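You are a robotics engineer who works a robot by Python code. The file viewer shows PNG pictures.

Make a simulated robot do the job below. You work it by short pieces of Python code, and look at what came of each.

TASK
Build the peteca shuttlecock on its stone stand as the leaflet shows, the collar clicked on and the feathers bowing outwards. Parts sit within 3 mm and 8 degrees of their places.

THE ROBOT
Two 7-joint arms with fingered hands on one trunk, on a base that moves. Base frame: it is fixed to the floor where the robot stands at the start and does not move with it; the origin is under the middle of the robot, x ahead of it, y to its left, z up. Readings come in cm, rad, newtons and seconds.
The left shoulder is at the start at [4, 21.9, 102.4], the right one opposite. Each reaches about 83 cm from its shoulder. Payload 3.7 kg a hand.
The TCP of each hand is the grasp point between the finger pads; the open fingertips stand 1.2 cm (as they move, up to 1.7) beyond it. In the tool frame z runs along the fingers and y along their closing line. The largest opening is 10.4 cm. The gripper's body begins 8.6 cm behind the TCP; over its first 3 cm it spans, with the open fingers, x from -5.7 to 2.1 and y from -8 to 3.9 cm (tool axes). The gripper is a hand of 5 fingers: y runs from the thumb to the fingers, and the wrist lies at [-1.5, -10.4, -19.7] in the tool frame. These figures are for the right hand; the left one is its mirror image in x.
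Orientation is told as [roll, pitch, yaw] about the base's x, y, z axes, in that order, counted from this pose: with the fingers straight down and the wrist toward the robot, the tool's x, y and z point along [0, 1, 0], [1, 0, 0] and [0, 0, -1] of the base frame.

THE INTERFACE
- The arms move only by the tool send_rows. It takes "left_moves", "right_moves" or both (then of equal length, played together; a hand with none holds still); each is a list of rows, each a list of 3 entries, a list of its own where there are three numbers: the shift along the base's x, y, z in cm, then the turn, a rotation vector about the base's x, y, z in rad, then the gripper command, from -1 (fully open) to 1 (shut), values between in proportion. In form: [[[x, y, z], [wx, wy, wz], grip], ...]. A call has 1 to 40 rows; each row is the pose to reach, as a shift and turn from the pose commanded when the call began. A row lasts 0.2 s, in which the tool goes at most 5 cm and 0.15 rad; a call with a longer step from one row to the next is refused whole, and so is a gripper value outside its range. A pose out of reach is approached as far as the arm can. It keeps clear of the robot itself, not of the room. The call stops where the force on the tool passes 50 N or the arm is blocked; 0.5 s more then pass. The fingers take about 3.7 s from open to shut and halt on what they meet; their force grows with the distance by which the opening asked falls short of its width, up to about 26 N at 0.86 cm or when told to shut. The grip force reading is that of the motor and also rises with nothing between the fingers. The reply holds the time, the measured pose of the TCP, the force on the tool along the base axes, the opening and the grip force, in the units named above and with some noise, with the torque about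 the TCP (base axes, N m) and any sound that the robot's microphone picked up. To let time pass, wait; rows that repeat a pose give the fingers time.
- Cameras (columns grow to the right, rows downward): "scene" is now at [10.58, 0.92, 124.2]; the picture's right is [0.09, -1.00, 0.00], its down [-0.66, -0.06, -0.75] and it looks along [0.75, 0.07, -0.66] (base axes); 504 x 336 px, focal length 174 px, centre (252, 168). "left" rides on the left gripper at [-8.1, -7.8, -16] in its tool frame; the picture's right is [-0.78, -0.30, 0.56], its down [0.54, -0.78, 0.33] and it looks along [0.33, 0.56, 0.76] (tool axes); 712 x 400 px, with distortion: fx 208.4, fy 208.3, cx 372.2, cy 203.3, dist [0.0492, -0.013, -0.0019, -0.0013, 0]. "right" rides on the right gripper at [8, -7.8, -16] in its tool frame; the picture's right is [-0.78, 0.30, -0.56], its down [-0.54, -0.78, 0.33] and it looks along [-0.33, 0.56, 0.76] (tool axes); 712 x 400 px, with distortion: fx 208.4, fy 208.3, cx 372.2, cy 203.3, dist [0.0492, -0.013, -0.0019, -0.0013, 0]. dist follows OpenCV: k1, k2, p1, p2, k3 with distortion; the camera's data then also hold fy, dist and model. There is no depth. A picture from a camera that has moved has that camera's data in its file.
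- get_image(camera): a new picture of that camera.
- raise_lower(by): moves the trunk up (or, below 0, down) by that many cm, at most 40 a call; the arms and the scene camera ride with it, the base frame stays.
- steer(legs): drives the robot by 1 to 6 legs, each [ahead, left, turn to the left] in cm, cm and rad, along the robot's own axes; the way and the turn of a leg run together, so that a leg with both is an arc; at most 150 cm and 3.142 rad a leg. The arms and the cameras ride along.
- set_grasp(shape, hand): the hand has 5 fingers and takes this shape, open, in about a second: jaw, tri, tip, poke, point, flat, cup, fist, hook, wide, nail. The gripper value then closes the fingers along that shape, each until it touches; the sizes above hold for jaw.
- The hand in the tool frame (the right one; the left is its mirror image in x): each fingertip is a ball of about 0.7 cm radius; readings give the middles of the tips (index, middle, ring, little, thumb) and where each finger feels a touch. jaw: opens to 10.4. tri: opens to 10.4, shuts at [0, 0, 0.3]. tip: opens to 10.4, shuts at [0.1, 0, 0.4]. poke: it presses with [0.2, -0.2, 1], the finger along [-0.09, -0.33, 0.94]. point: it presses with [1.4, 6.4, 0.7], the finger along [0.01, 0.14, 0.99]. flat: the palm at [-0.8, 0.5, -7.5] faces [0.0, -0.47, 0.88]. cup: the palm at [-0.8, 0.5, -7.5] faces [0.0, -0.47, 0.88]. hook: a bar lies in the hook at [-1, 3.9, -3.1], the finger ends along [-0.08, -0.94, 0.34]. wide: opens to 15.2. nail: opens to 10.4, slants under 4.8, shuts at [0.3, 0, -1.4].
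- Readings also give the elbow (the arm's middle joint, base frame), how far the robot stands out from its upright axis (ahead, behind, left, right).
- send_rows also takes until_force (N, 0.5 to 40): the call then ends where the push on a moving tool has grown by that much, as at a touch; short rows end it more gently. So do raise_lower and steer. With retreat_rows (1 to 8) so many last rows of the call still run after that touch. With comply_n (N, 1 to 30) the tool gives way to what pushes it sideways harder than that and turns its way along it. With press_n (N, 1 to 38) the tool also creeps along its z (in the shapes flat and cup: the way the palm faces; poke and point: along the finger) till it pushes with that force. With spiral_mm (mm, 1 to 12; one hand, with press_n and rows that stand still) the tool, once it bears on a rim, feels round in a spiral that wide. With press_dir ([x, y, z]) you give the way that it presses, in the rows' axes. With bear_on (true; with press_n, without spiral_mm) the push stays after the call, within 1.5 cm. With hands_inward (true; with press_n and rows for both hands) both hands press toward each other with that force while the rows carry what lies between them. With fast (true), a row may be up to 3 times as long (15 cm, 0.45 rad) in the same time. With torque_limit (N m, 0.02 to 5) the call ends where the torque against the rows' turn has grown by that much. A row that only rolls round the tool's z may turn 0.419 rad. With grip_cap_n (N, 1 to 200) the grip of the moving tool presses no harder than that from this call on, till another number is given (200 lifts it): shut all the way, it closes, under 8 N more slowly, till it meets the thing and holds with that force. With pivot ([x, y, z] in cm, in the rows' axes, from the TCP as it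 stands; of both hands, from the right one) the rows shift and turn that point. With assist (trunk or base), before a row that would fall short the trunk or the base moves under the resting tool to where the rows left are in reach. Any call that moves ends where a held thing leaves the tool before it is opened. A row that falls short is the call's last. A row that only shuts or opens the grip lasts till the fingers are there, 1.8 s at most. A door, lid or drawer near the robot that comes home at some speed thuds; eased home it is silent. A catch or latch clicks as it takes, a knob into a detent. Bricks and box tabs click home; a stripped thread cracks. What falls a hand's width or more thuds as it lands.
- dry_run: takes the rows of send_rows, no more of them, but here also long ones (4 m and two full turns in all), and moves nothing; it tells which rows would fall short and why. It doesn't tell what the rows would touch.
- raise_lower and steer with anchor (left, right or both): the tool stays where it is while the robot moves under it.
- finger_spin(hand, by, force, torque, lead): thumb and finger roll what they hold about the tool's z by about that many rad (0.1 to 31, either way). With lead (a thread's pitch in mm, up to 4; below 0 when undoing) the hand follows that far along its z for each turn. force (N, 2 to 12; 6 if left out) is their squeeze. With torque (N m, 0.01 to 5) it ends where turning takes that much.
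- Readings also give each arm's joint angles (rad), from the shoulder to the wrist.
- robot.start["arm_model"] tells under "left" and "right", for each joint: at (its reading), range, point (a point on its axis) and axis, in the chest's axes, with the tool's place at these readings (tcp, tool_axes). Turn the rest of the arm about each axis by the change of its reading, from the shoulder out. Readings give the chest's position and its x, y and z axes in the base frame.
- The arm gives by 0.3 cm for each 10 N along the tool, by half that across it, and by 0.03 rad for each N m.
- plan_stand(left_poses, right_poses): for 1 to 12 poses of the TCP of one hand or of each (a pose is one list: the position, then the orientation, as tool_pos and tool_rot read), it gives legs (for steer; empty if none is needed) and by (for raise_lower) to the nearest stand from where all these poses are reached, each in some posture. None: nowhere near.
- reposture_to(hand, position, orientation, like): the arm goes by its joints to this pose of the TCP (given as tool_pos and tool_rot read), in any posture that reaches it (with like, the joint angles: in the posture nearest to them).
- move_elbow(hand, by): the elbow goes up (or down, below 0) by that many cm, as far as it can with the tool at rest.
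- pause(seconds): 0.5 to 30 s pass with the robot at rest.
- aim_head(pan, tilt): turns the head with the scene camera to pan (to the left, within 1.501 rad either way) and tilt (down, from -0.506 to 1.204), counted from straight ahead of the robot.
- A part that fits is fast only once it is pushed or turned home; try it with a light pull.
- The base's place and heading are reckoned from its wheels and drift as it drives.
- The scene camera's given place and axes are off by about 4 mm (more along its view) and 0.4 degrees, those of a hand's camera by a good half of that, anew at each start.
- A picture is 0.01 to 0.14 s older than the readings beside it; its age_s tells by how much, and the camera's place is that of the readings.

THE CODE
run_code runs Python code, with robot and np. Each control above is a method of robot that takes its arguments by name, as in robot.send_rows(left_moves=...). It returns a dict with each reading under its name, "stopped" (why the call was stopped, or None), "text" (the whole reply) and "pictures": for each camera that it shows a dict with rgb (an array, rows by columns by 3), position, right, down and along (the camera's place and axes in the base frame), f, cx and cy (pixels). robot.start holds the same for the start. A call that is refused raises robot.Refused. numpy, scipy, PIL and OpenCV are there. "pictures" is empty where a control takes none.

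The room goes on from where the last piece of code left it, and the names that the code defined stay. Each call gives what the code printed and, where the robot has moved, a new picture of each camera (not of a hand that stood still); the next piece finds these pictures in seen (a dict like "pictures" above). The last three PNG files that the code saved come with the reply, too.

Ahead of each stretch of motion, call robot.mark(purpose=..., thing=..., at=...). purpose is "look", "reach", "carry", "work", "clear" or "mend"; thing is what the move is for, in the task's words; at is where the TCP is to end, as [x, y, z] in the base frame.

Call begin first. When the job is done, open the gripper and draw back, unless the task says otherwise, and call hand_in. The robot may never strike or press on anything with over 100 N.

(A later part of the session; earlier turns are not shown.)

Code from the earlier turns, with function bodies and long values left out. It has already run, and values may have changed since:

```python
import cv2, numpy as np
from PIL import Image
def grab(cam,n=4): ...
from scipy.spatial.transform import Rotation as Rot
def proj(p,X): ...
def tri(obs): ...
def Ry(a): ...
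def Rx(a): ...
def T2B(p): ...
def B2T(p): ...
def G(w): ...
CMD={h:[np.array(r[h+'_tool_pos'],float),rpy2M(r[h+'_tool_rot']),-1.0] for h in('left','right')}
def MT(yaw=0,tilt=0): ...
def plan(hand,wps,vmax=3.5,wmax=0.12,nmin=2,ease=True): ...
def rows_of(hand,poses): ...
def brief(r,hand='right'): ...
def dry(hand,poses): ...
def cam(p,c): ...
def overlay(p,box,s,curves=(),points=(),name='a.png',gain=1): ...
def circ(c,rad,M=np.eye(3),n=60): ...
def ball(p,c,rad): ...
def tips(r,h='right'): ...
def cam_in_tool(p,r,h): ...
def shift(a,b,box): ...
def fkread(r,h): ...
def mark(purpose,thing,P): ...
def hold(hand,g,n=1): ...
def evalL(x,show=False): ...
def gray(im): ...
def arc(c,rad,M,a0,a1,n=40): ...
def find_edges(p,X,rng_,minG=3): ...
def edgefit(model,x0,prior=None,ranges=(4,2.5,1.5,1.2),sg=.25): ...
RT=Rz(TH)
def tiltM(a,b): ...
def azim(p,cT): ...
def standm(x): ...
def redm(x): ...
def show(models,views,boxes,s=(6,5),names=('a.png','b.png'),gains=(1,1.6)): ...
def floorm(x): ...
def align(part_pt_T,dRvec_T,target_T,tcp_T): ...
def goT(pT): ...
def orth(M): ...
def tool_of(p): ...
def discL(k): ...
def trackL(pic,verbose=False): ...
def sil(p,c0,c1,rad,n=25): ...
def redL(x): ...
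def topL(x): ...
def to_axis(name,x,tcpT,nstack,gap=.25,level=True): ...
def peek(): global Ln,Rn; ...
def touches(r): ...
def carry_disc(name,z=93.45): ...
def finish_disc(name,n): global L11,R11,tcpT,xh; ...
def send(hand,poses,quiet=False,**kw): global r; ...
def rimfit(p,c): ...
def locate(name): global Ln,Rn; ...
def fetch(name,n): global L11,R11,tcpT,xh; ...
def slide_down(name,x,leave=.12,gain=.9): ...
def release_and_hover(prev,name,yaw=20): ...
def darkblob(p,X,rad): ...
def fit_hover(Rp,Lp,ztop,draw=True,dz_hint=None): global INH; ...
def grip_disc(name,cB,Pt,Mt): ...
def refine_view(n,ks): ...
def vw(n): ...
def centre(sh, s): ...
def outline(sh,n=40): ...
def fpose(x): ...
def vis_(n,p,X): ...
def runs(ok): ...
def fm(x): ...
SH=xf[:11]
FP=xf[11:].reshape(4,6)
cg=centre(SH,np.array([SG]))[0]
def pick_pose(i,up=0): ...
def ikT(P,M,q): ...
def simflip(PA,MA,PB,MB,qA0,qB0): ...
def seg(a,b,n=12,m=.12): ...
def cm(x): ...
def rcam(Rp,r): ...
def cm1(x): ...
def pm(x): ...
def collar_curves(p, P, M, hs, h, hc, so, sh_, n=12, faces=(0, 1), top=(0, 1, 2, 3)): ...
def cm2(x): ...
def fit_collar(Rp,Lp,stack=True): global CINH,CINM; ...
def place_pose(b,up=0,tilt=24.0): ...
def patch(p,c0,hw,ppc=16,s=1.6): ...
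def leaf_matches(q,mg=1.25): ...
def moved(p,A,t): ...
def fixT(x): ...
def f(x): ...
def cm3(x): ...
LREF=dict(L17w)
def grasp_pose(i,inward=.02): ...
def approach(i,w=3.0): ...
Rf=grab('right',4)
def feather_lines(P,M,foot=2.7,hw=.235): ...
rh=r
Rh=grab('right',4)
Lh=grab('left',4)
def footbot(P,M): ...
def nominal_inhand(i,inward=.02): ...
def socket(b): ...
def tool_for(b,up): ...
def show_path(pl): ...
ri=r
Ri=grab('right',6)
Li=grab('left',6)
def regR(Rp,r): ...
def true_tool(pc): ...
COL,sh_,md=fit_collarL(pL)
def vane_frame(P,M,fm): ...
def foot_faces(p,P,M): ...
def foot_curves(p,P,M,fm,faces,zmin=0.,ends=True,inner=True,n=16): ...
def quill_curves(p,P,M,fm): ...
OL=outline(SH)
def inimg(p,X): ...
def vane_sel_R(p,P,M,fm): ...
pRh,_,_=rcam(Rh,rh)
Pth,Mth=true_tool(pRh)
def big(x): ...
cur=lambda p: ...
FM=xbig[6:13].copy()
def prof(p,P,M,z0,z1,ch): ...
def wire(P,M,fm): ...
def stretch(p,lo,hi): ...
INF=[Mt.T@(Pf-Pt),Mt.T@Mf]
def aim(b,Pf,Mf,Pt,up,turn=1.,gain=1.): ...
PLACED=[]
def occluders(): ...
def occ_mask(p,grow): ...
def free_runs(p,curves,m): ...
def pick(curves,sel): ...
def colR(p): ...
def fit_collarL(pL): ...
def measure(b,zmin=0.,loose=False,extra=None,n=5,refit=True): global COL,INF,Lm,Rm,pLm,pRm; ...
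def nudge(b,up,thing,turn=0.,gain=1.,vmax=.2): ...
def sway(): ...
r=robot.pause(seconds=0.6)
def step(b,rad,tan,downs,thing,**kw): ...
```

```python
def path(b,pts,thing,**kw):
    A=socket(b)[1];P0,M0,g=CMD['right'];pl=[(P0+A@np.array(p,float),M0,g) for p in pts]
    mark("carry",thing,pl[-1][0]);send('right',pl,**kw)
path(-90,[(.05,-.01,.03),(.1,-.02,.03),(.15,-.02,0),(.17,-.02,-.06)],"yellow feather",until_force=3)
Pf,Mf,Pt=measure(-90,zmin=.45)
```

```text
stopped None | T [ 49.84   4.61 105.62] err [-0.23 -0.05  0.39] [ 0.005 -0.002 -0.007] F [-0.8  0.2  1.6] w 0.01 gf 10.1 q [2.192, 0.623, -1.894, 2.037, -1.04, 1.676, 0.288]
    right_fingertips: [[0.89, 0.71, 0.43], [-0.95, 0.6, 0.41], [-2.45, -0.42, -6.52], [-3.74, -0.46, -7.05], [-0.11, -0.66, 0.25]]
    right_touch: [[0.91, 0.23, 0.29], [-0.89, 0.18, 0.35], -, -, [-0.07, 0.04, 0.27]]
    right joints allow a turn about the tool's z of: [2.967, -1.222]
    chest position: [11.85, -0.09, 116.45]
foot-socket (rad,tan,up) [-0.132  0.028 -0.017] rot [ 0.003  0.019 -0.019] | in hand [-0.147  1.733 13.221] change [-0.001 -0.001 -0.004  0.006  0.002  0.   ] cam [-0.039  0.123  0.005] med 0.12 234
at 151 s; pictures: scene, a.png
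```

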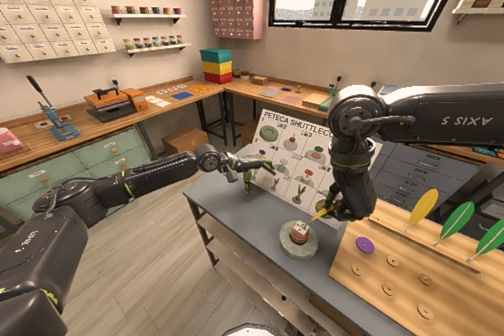

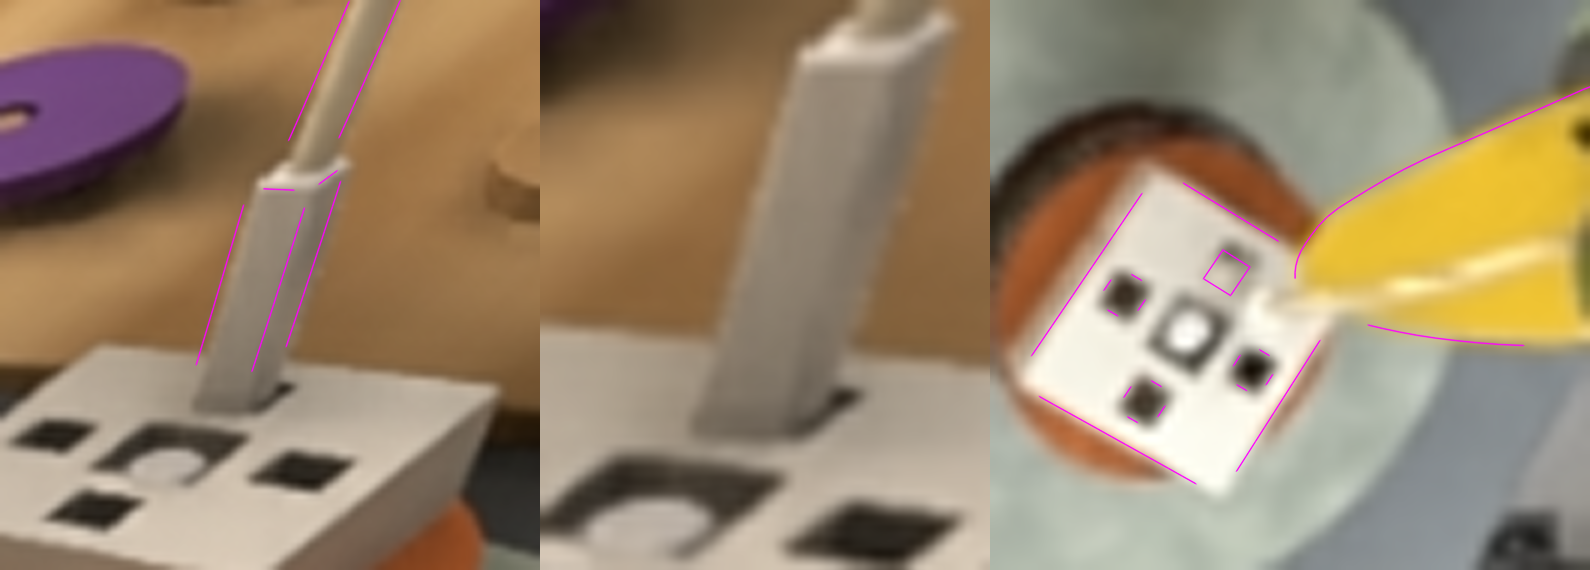

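```python
A=socket(-90)[1];P0,M0,g=CMD['right'];pl=[(P0+[0,0,z],M0,g) for z in(.1,.2,.28)]
mark("mend","yellow feather",pl[-1][0]);send('right',pl)
Pf,Mf,Pt=measure(-90,zmin=.3)
```

```text
stopped None | T [ 49.73   4.58 105.76] err [-0.34 -0.08  0.25] [ 0.005 -0.002 -0.007] F [-0.1  0.6 -0.4] w 0.01 gf 10.3 q [2.196, 0.627, -1.892, 2.04, -1.037, 1.677, 0.29]
    right_fingertips: [[0.89, 0.71, 0.43], [-0.95, 0.6, 0.41], [-2.45, -0.42, -6.52], [-3.74, -0.46, -7.05], [-0.11, -0.66, 0.25]]
    right_touch: [[0.93, 0.23, 0.34], [-0.96, 0.0, 0.44], -, -, [-0.09, -0.09, 0.33]]
    right joints allow a turn about the tool's z of: [2.967, -1.222]
    chest position: [11.87, -0.07, 116.45]
foot-socket (rad,tan,up) [ 0.055 -0.09   0.053] rot [ 0.001  0.01  -0.021] | in hand [-0.178  1.812 13.209] change [-0.003  0.    -0.    -0.006 -0.002  0.001] cam [-0.015  0.087  0.013] med 0.12 236
at 152 s; pictures: scene, a.png
```

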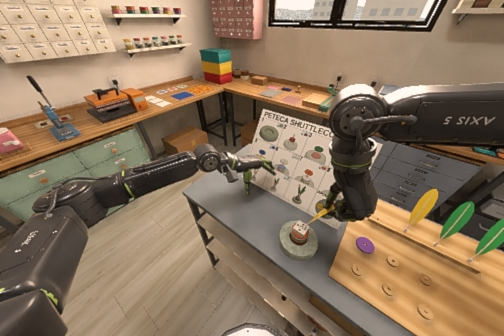

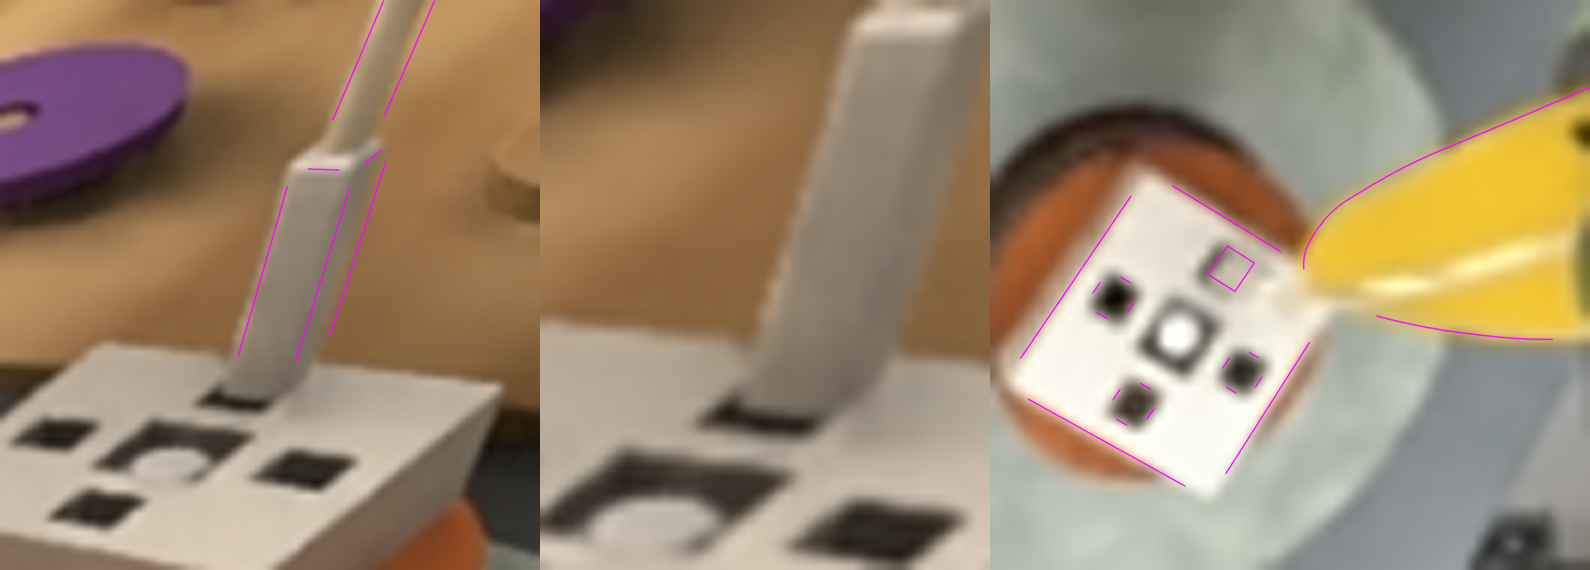

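```python
path(-90,[(-.04,.07,-.02),(-.04,.07,-.04)],"yellow feather")
Pf,Mf,Pt=measure(-90,zmin=.3)
```

```text
stopped None | T [ 49.82   4.65 105.65] err [-0.31 -0.04  0.18] [ 0.005 -0.002 -0.007] F [-0.1 -0.1  0.6] w 0.01 gf 9.7 q [2.192, 0.625, -1.892, 2.037, -1.04, 1.677, 0.286]
    right_fingertips: [[0.89, 0.71, 0.43], [-0.95, 0.6, 0.41], [-2.45, -0.42, -6.52], [-3.74, -0.46, -7.05], [-0.11, -0.66, 0.25]]
    right_touch: [[0.93, 0.18, 0.33], [-0.9, 0.05, 0.37], -, -, [-0.1, -0.02, 0.26]]
    right joints allow a turn about the tool's z of: [2.967, -1.222]
    chest position: [11.87, -0.07, 116.45]
foot-socket (rad,tan,up) [ 0.006  0.022 -0.022] rot [-0.002  0.008 -0.02 ] | in hand [-0.186  1.833 13.207] change [ 0.001  0.001  0.001 -0.002 -0.001  0.001] cam [0.002 0.064 0.055] med 0.12 228
at 153 s; pictures: scene, a.png
```

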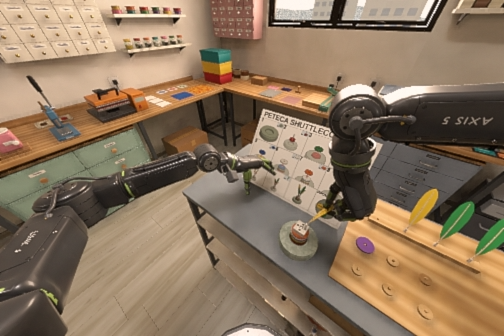

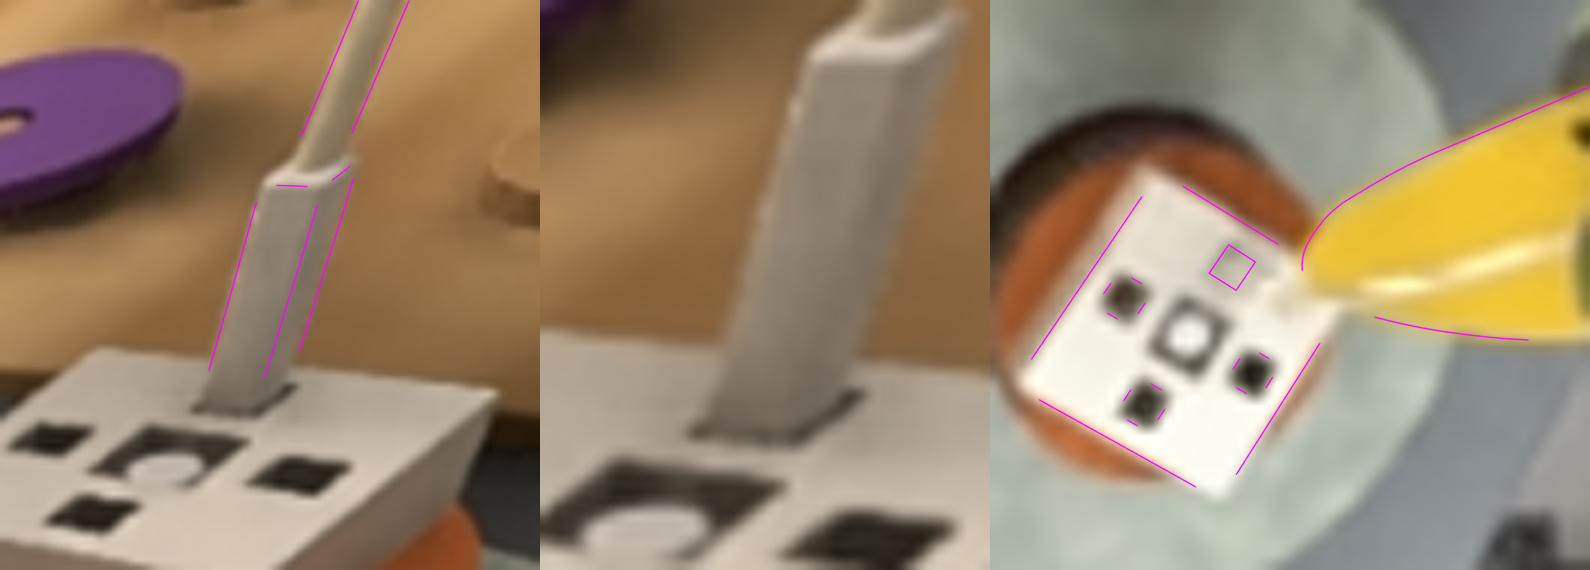

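```python
step(-90,0,0,[.08,.17,.28,.42,.6,.8,1.0,1.2,1.38,1.52,1.62,1.7],"yellow feather",until_force=3)
Pf,Mf,Pt=measure(-90,zmin=1.75)
```

```text
stopped None | T [ 49.79   4.66 103.94] err [-0.35 -0.04  0.17] [ 0.007 -0.005 -0.007] F [0.7 0.6 0.7] w 0.01 gf 9.9 q [2.161, 0.628, -1.908, 2.061, -1.075, 1.648, 0.304]
    right_fingertips: [[0.89, 0.71, 0.43], [-0.95, 0.6, 0.41], [-2.45, -0.42, -6.52], [-3.74, -0.46, -7.05], [-0.11, -0.66, 0.25]]
    right_touch: [[0.87, 0.13, 0.23], [-0.92, 0.03, 0.36], -, -, [-0.14, 0.0, 0.24]]
    right joints allow a turn about the tool's z of: [2.967, -1.222]
    chest position: [11.86, -0.08, 116.45]
foot-socket (rad,tan,up) [ 0.011  0.023 -1.672] rot [ 0.002  0.014 -0.022] | in hand [-0.148  1.767 13.215] change [ 0.    -0.002 -0.002  0.005  0.003  0.001] cam [-0.002  0.009 -0.035] med 0.12 224
at 155 s; pictures: scene, right, a.png
```

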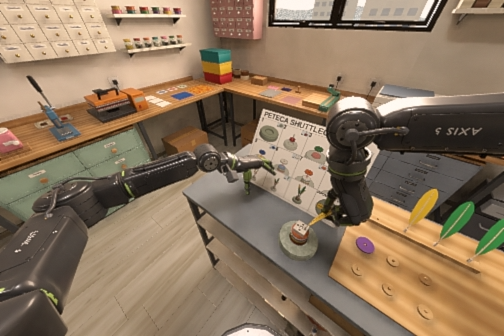

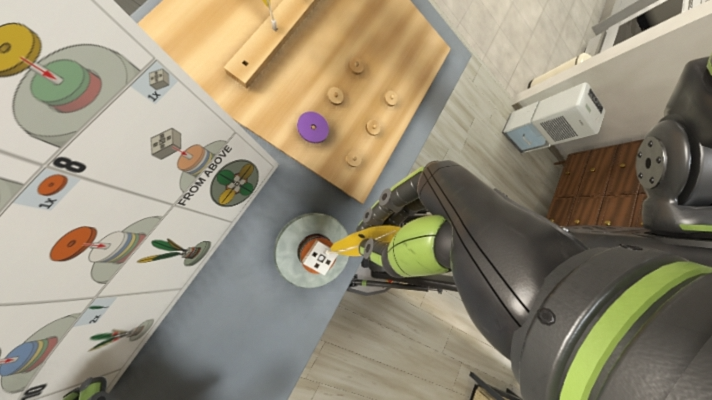

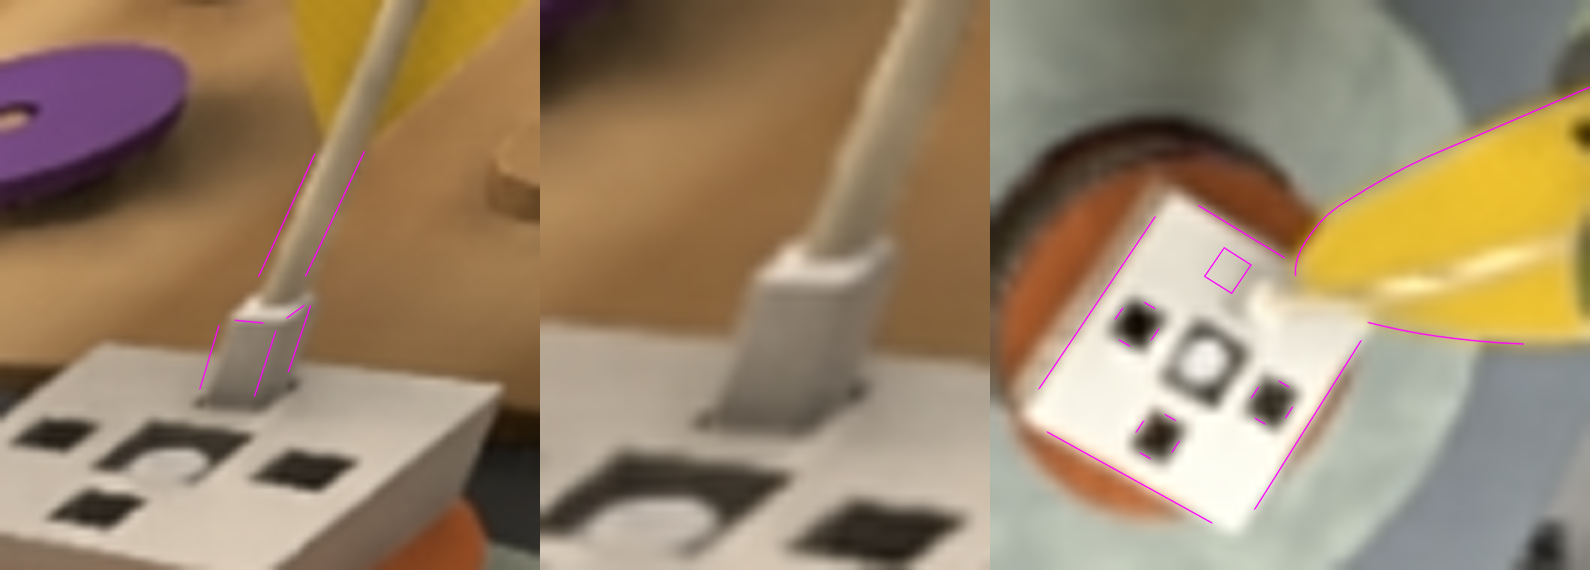

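```python
P0,M0,g=CMD['right'];pl=[(P0-[0,0,z],M0,g) for z in(.12,.24,.34,.34)]
mark("work","yellow feather",pl[-1][0]);send('right',pl,until_force=4)
Pf,Mf,Pt=measure(-90,zmin=1.75)
```

```text
stopped stopped in row 4 (right hand): the force on the tool changed by as much as was asked; the commanded pose now lies on the row's line, as far along as the tool got | T [ 49.78   4.62 103.91] err [-0.36 -0.07  0.15] [ 0.004 -0.004 -0.007] F [-0.5 -0.9  1.4] w 0.01 gf 10.0 q [2.161, 0.63, -1.908, 2.063, -1.077, 1.648, 0.304]
    right_fingertips: [[0.89, 0.71, 0.43], [-0.95, 0.6, 0.41], [-2.45, -0.42, -6.52], [-3.74, -0.46, -7.05], [-0.11, -0.66, 0.25]]
    right_touch: [[0.95, 0.19, 0.26], [-0.92, 0.03, 0.28], -, -, [-0.09, -0.1, 0.23]]
    right joints allow a turn about the tool's z of: [2.967, -1.222]
    chest position: [11.86, -0.09, 116.45]
    stopped in row 4 (right hand): the force on the tool changed by as much as was asked; the commanded pose now lies on the row's line, as far along as the tool got
foot-socket (rad,tan,up) [ 0.02   0.018 -1.672] rot [ 0.001  0.017 -0.023] | in hand [-0.147  1.722 13.218] change [-0.005 -0.006 -0.002  0.003  0.    -0.   ] cam [-0.005 -0.002 -0.05 ] med 0.11 228
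at 157 s; pictures: scene, a.png
```

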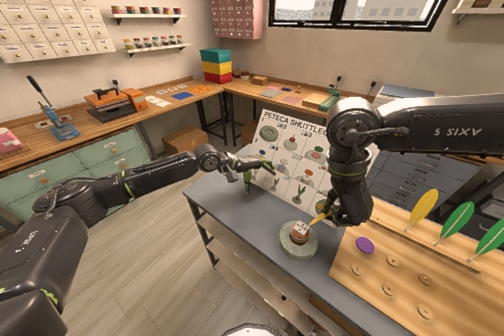

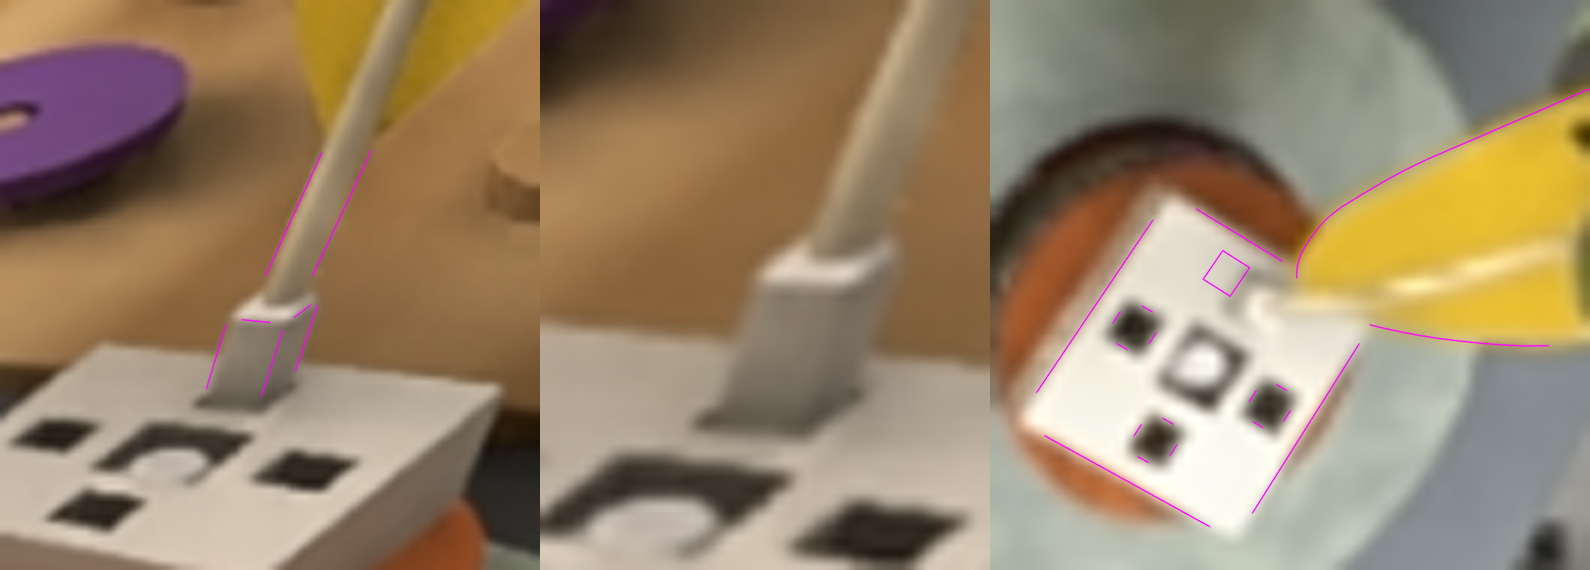

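```python
def leave_and_reach(b,thing,i,nxt,vias,wmax=.11):
    P0,M0,_=CMD['right'];out=P0+M0@[0,.7,-7.2]
    mark("clear",thing,out);send('right',hold('right',G(3.2),1),quiet=True)
    S_,A=socket(b);PLACED.append((S_+A@[-.05,0,-1.67],A@Ry(.065)))
    wps=[(P0+M0@[0,.5,-3.5],None,G(3.4)),(out,None,None)]+vias+approach(i)
    pl=plan('right',wps,vmax=2.3,wmax=wmax);print(len(pl))
    mark("reach",nxt,pl[-1][0])
    parts=[pl] if len(pl)<=40 and abs(b)<170 else [pl[:len(pl)//2],pl[len(pl)//2:]]
    for part in parts:
        assert 'every row' in robot.dry_run(right_moves=rows_of('right',part))['text']
        send('right',part);assert not r['stopped']
def look_pick(i):
    global Rf,Lf
    Rf=grab('right',4);Lf=grab('left',4);p,Pm,Mt=rcam(Rf,r);P0,M0=fpose(FP[i]);uv=proj(p,OL@M0.T+P0);sel=runs(uv[:,0]<392)
    def m(x):
        X=OL@M0.T+P0+Mt@[x[0],x[1],0];return [(p,X[j]) for j in sel]
    x,sd,md,n=edgefit(m,[0,0],prior=np.array([.1,.2]),ranges=(3,2,1.5,1));v=Mt.T@(P0+M0@cg-Pm)+[x[0],x[1],0];print('vane grasp point in tool',v,md)
    a=overlay(p,(300,190,430,300),6,[X for q,X in m(x)]+[ball(p,t,.6) for t in tips(r)[[0,1,4]]],name=None);b_=overlay(Lf,(547,0,712,220),3,name=None,gain=1.3);Image.fromarray(np.hstack([a,b_])).save('b.png');return v
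leave_and_reach(-90,"yellow feather",1,"yellow feather",[(T2B([61,-9,110.5]),MT(-42,24),None)])
v=look_pick(1)
```

```text
26
stopped None | T [ 76.75 -17.02  97.95] err [-0.22 -0.22  0.3 ] [ 0.004  0.009 -0.008] F [-0.3 -0.3 -0.3] w 1.72 gf 0.1 q [2.007, 1.197, -2.046, 1.398, -1.534, 1.384, -2.402]
    right_fingertips: [[0.74, 1.56, 0.45], [-0.89, 1.69, 0.44], [-2.53, -0.68, -5.46], [-3.67, -0.8, -6.21], [0.01, -1.75, 0.27]]
    right joints allow a turn about the tool's z of: [1.571, -0.349]
    chest position: [11.85, -0.2, 116.37]
vane grasp point in tool [0.053 0.426 0.337] 0.1451227632506213
at 164 s; pictures: scene, right, b.png
```

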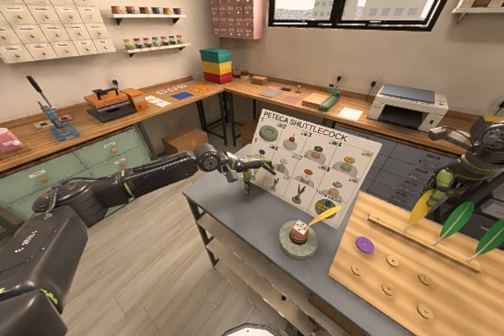

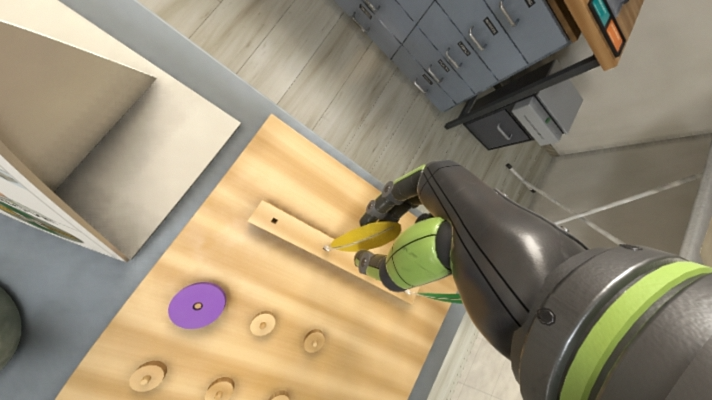

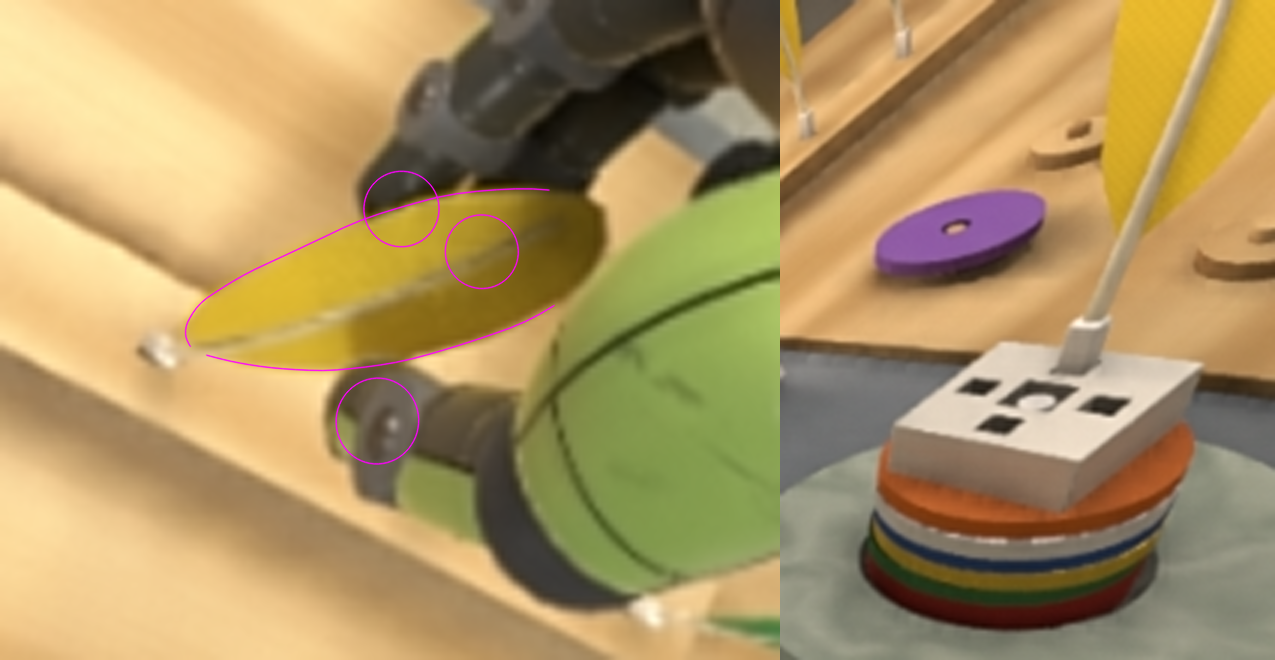

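```python
_P=tri([(trackL(Li),570+502/6,630/6),(regR(Ri,ri)[0],290+305/9,205+390/9)])[0]
INF0=[np.array([-.15,1.87,13.21]),Rx(-.011)@INF[1]]
def take(i,thing):
    global INF,Rh,Lh,rh,EXTRA
    send('right',hold('right',1.0,2),grip_cap_n=10);assert len(touches(r))==3
    P=CMD['right'][0]+[0,0,3.0];mark("carry",thing,P)
    send('right',plan('right',[(P,None,None)],vmax=.5),until_force=5);rh=r;assert not r['stopped']
    Rh=grab('right',5);Lh=grab('left',5);pRh,_,_=rcam(Rh,r);Pth,Mth=true_tool(pRh);pLh=trackL(Lh);EXTRA=(pRh,Pth,Mth);g0=np.array([0,0,.35])
    def ps(x):
        dR=Rot.from_rotvec(x[3:6]).as_matrix();return g0+dR@(INF0[0]-g0)+x[:3],dR@INF0[1]
    P,M=Pth+Mth@INF0[0],Mth@INF0[1];sR=vane_sel_R(pRh,P,M,FM);fR=foot_faces(pRh,P,M);fL=foot_faces(pLh,P,M);Pv,Mv=vane_frame(P,M,FM);sL=runs(inimg(pLh,OL@Mv.T+Pv+[0,0,.5]))
    def m(x):
        ph,mh=ps(x);P,M=Pth+Mth@ph,Mth@mh;Pv,Mv=vane_frame(P,M,FM);X=OL@Mv.T+Pv;dd=T2B([x[6],0,x[7]])
        o=[(pRh,X[j]) for j in sR]+foot_curves(pRh,P,M,FM,fR,ends=False,inner=False,n=6)
        return o+[c for c,ok in zip(foot_curves(pLh,P+dd,M,FM,fL,ends=False,inner=False)+quill_curves(pLh,P+dd,M,FM),okL) if ok]+[(pLh,X[j]+dd) for j in sL]
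    okL=[inimg(pLh,X+[0,0,.4]).all() for q,X in foot_curves(pLh,P,M,FM,fL,ends=False,inner=False)+quill_curves(pLh,P,M,FM)]
    x,sd,md,n=edgefit(m,np.r_[np.zeros(6),-.15,-.08],prior=np.array([.08,.05,.08,.04,.04,.04,.1,.1]),ranges=(3,2.2,1.6,1.2,1));INF=list(ps(x));print('in hand',INF[0],x,md)
    ms=m(x);u=int(proj(pLh,P)[0,0]);Image.fromarray(np.hstack([overlay(pRh,(305,215,405,269),10,[X for q,X in ms if q is pRh],name=None),overlay(pLh,(u-35,0,u+25,90),6,[X for q,X in ms if q is pLh],name=None,gain=1.2)])).save('b.png')
take(1,"yellow feather")
def tool_for(b,up):
    S_,A=socket(b);Mt=A@INF[1].T;return S_+[0,0,up]-Mt@INF[0],Mt
def clearance(pl):
    obs=np.vstack([np.vstack([OL@Mv.T+Pv,centre(SH,np.linspace(-1,15,20))@Mv.T+Pv]) for Pv,Mv in[vane_frame(P,M,FM) for P,M in PLACED]])
    hb=np.array([[x,y,z] for x in(-1.5,0,1.5) for y in(-1.5,0,1.5) for z in(1.1,-1)]+[[x,y,-4.5] for x in(-5.8,-3,0,2.4) for y in(-5,-2,1,4)]);out=[]
    for P,M,g in pl:
        Pf,Mf=P+M@INF[0],M@INF[1];Pv,Mv=vane_frame(Pf,Mf,FM);X=np.vstack([OL@Mv.T+Pv,Pf+np.linspace(0,4.5,6)[:,None]*Mf[:,2]]);H=hb@M.T+P;Y=np.vstack([X,H])@RT
        lf=np.where((Y[:,1]>-2)&(Y[:,2]<113),61.8+(Y[:,2]-84.6)*.575-Y[:,0],99).min()
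        out.append((np.linalg.norm(X[:,None]-obs,axis=2).min(),np.linalg.norm(H[:,None]-obs,axis=2).min(),lf,*B2T(Pf)))
    out=np.array(out);print('min clearance: feather, hand, leaflet',out[:,:3].min(0));return out
Pe,Me=tool_for(90,.9);Pe=Pe-T2B([-.28,-.08,.25]);P0=CMD['right'][0]
pl=plan('right',[(P0+T2B([-6,3,4.5]),MT(12,23),None),(T2B([59,4,108.6]),MT(55,22),None),(Pe+T2B([3,-.3,1.3]),MT(83,22),None),(Pe+[0,0,.7],Me,None),(Pe,Me,None)],vmax=2.5,wmax=.1)
dry('right',pl);print(clearance(pl).round(1)[::2])
```

```text
stopped None | T [ 76.75 -17.01  97.96] err [-0.22 -0.21  0.31] [ 0.004  0.007 -0.007] F [-0.2 -0.1  0.5] w 0.0 gf 9.8 q [2.007, 1.197, -2.046, 1.398, -1.534, 1.384, -2.402]
    right_mean force: [0.01, 0.0, 0.1]
    right_fingertips: [[0.97, 0.46, 0.41], [-0.9, 0.37, 0.29], [-2.59, -0.78, -6.16], [-3.67, -0.89, -6.73], [0.01, -0.73, 0.31]]
    right_touch: [[0.87, 0.04, 0.39], [-0.9, -0.05, 0.24], -, -, [0.02, -0.26, 0.29]]
    right joints allow a turn about the tool's z of: [1.571, -0.349]
    chest position: [11.85, -0.2, 116.37]
stopped None | T [ 76.57 -16.84 100.8 ] err [-0.39 -0.04  0.15] [ 0.004  0.007 -0.007] F [0.2 0.5 0. ] w 0.0 gf 9.9 q [2.053, 1.187, -2.016, 1.384, -1.527, 1.457, -2.412]
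    right_fingertips: [[0.97, 0.46, 0.41], [-0.91, 0.42, 0.39], [-2.49, -0.49, -6.5], [-3.61, -0.47, -7.04], [0.01, -0.73, 0.31]]
    right_touch: [[1.02, 0.05, 0.24], [-0.76, -0.07, 0.28], -, -, [0.01, -0.19, 0.21]]
    right joints allow a turn about the tool's z of: [1.571, -0.349]
    chest position: [11.85, -0.19, 116.37]
in hand [ 0.051  1.906 13.236] [ 0.216 -0.179  0.059 -0.016 -0.01  -0.056 -0.189 -0.109] 0.12346310559326037
22 rows: every row is in reach
right fingertips at the last pose, as now bent (base frame): [[44.9, 24.0, 106.0], [46.7, 24.3, 106.0], [47.9, 26.4, 112.7], [49.1, 26.7, 113.2], [46.0, 23.1, 106.6]]
min clearance: feather, hand, leaflet [2.225 5.869 7.779]
[[ 30.8  28.6  99.   72.5 -16.7  88.3]
 [ 27.8  26.   99.   70.2 -15.8  90.4]
 [ 23.4  22.2  99.   67.  -14.1  92.5]
 [ 18.8  18.4  99.   64.1 -11.3  93.7]
 [ 14.5  14.4   8.6  61.9  -7.9  94.6]
 [ 10.5  10.6   8.4  59.9  -4.1  95.2]
 [  6.9   7.4   9.   58.1  -0.3  95.6]
 [  4.5   5.9  11.5  56.3   3.4  95.6]
 [  4.2   7.1  12.8  55.1   7.4  95.2]
 [  3.9   8.3  14.6  53.    9.9  94.7]
 [  2.4   8.1  17.1  50.1  10.2  94.1]]
at 168 s; pictures: scene, right, b.png
```

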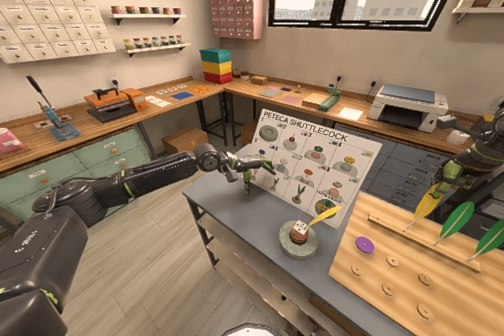

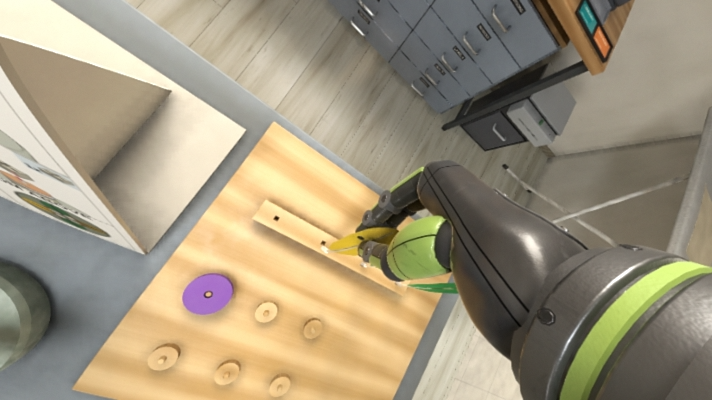

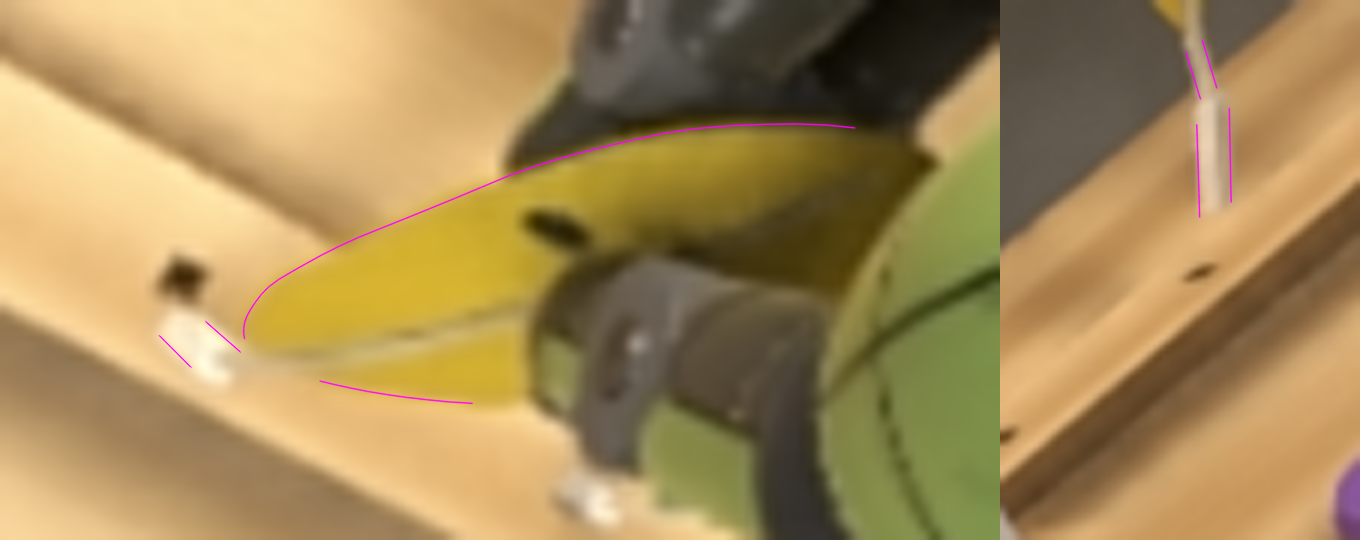

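```python
mark("carry","yellow feather",Pe);send('right',pl)
Pf,Mf,Pt=measure(90,extra=EXTRA,loose=True)
overlay(pLm,(520,0,712,200),5,name='b.png',gain=1.3);
```

```text
stopped None | T [ 50.11  13.21 106.71] err [-0.18 -0.22  0.36] [-0.006  0.008 -0.01 ] F [ 0.5  0.2 -0.1] w 0.0 gf 10.2 q [2.016, 0.557, -1.719, 1.806, -1.244, 1.328, -2.875]
    right_fingertips: [[0.97, 0.46, 0.41], [-0.91, 0.42, 0.39], [-2.48, -0.39, -6.55], [-3.71, -0.5, -6.97], [0.01, -0.73, 0.31]]
    right_touch: [[0.83, 0.01, 0.34], [-0.78, -0.15, 0.29], -, -, [-0.06, -0.24, 0.27]]
    right joints allow a turn about the tool's z of: [2.618, 0.0]
    chest position: [11.89, -0.04, 116.4]
foot-socket (rad,tan,up) [-0.302  0.03   1.015] rot [-0.002  0.008 -0.054] | in hand [ 0.042  1.899 13.258] change [-0.048  0.017  0.019  0.002  0.009  0.043] cam [-0.041  0.066 -0.039] med 0.13 212
at 174 s; pictures: scene, right, a.png, b.png
```

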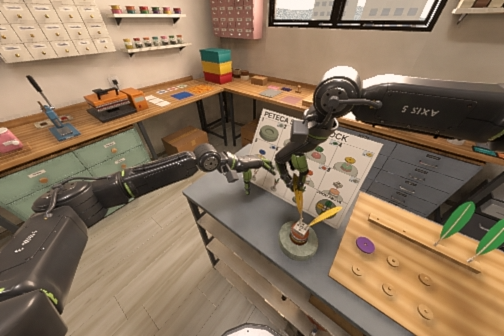

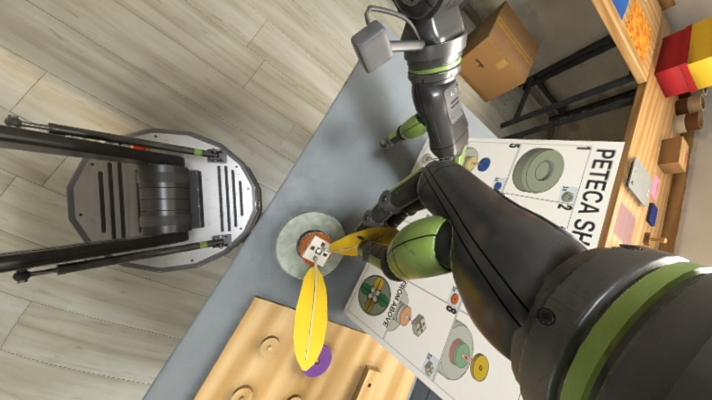

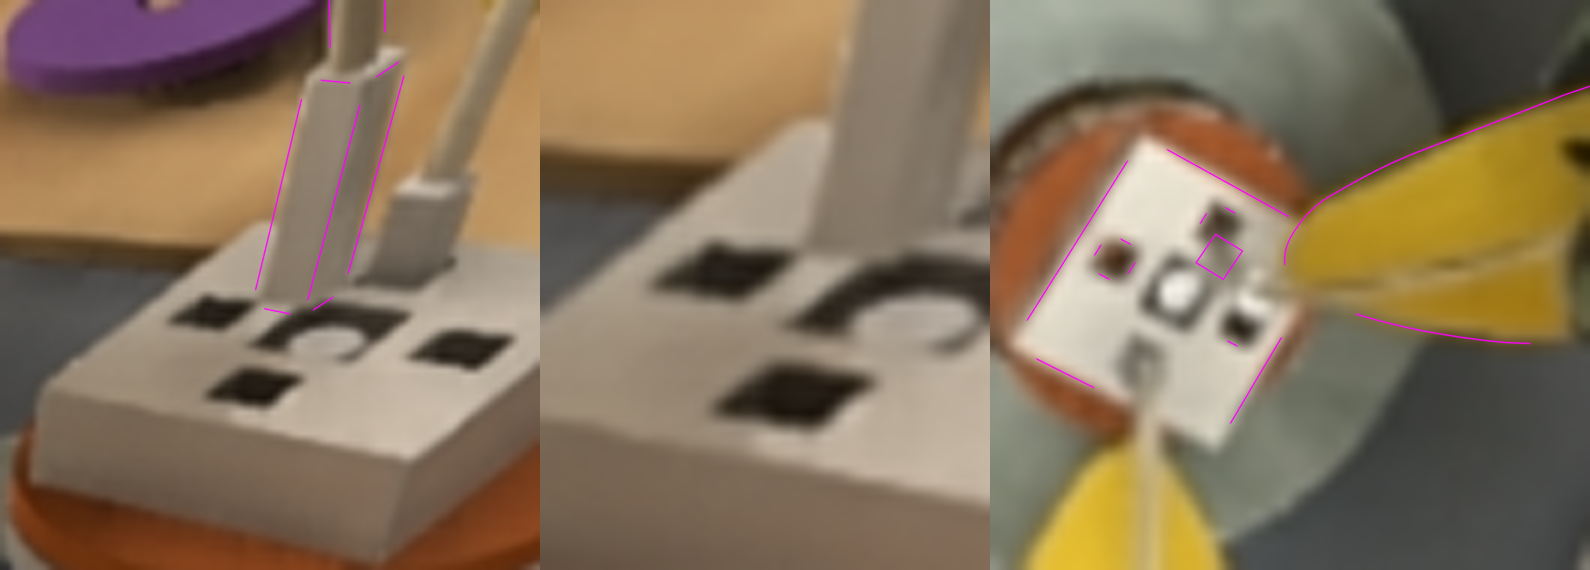

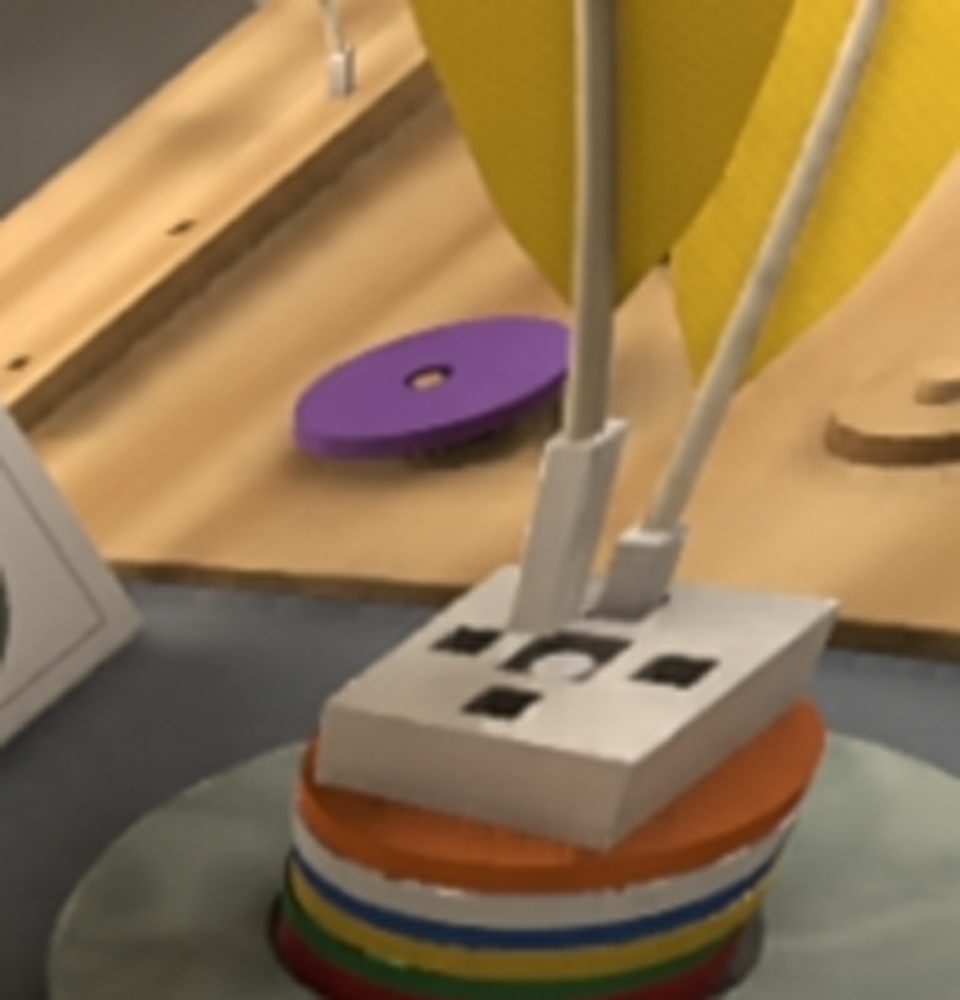

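```python
HIST=[]
def rec(b):
    S_,A=socket(b);P0,M0,_=CMD['right'];e=A.T@(Pf-(P0+M0@INFc[0]));HIST.append(e);print('   lag behind command',e)
INFc=[INF[0].copy()];rec(90)
nudge(90,.22,"yellow feather",turn=.7,vmax=.3);brief(r);Pf,Mf,Pt=measure(90,extra=EXTRA,zmin=.2);rec(90)
```

```text
lag behind command [-0.391  0.307  0.383]
command (rad,tan,up) [ 0.228  0.076 -0.776]
stopped None | T [ 49.84  13.48 105.66] err [-0.38 -0.18  0.09] [-0.007 -0.    -0.005] F [-0.5  0.  -0.7] w 0.0 gf 10.1 q [1.995, 0.552, -1.721, 1.817, -1.262, 1.311, -2.902]
    right_fingertips: [[0.97, 0.46, 0.41], [-0.91, 0.42, 0.39], [-2.48, -0.39, -6.55], [-3.71, -0.5, -6.97], [0.01, -0.73, 0.31]]
    right_touch: [[0.98, -0.03, 0.28], [-0.83, -0.12, 0.42], -, -, [0.13, -0.14, 0.31]]
    right joints allow a turn about the tool's z of: [2.793, 0.0]
    chest position: [11.88, -0.04, 116.4]
foot-socket (rad,tan,up) [-0.049 -0.01   0.108] rot [-0.008  0.005 -0.013] | in hand [ 0.022  1.895 13.255] change [-0.001  0.001 -0.004  0.    -0.001  0.001] cam [ 0.015  0.096 -0.098] med 0.13 210
   lag behind command [-0.445  0.295  0.271]
at 175 s; pictures: scene, right, a.png
```

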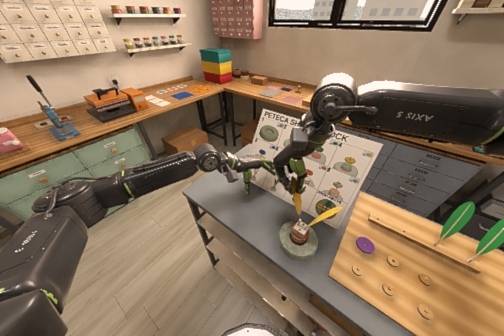

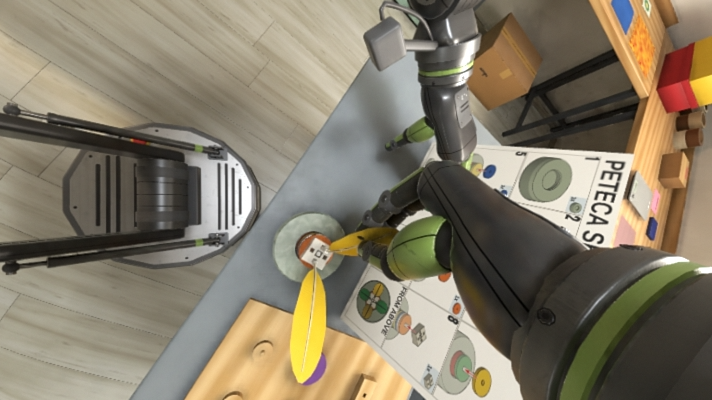

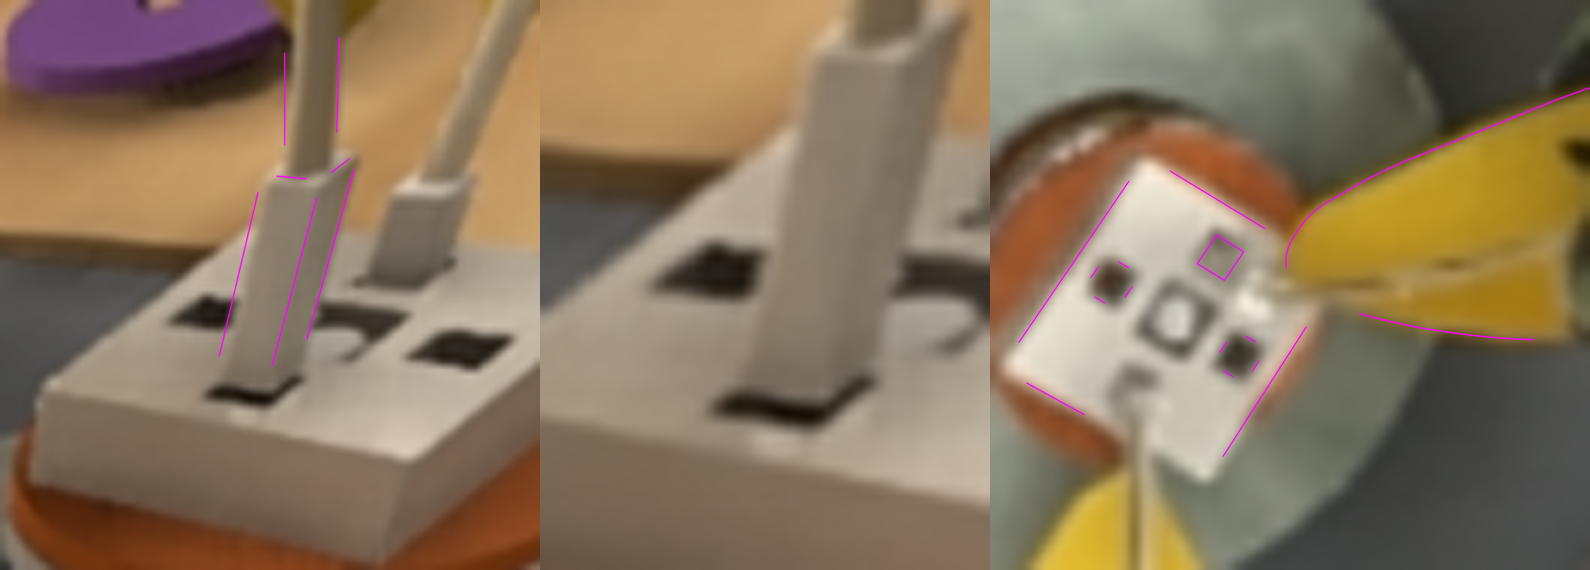

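```python
step(90,.05,-.005,[.02,.08,.16,.25],"yellow feather",until_force=3)
Pf,Mf,Pt=measure(90,zmin=.4);rec(90)
```

```text
stopped None | T [ 49.84  13.52 105.54] err [-0.39 -0.19  0.22] [-0.007 -0.    -0.005] F [ 0.8  0.5 -0.7] w 0.0 gf 9.9 q [1.991, 0.548, -1.721, 1.813, -1.267, 1.307, -2.901]
    right_fingertips: [[0.97, 0.46, 0.41], [-0.91, 0.42, 0.39], [-2.48, -0.39, -6.55], [-3.71, -0.5, -6.97], [0.01, -0.73, 0.31]]
    right_touch: [[0.92, -0.03, 0.24], [-0.82, -0.11, 0.32], -, -, [0.12, -0.22, 0.31]]
    right joints allow a turn about the tool's z of: [2.793, 0.0]
    chest position: [11.88, -0.03, 116.4]
foot-socket (rad,tan,up) [ 0.096  0.003 -0.047] rot [-0.009  0.006 -0.014] | in hand [ 0.003  1.891 13.251] change [-0.001 -0.001 -0.004  0.    -0.001  0.001] cam [ 0.034  0.098 -0.102] med 0.18 198
   lag behind command [-0.347  0.315  0.366]
at 176 s; pictures: scene, a.png
```

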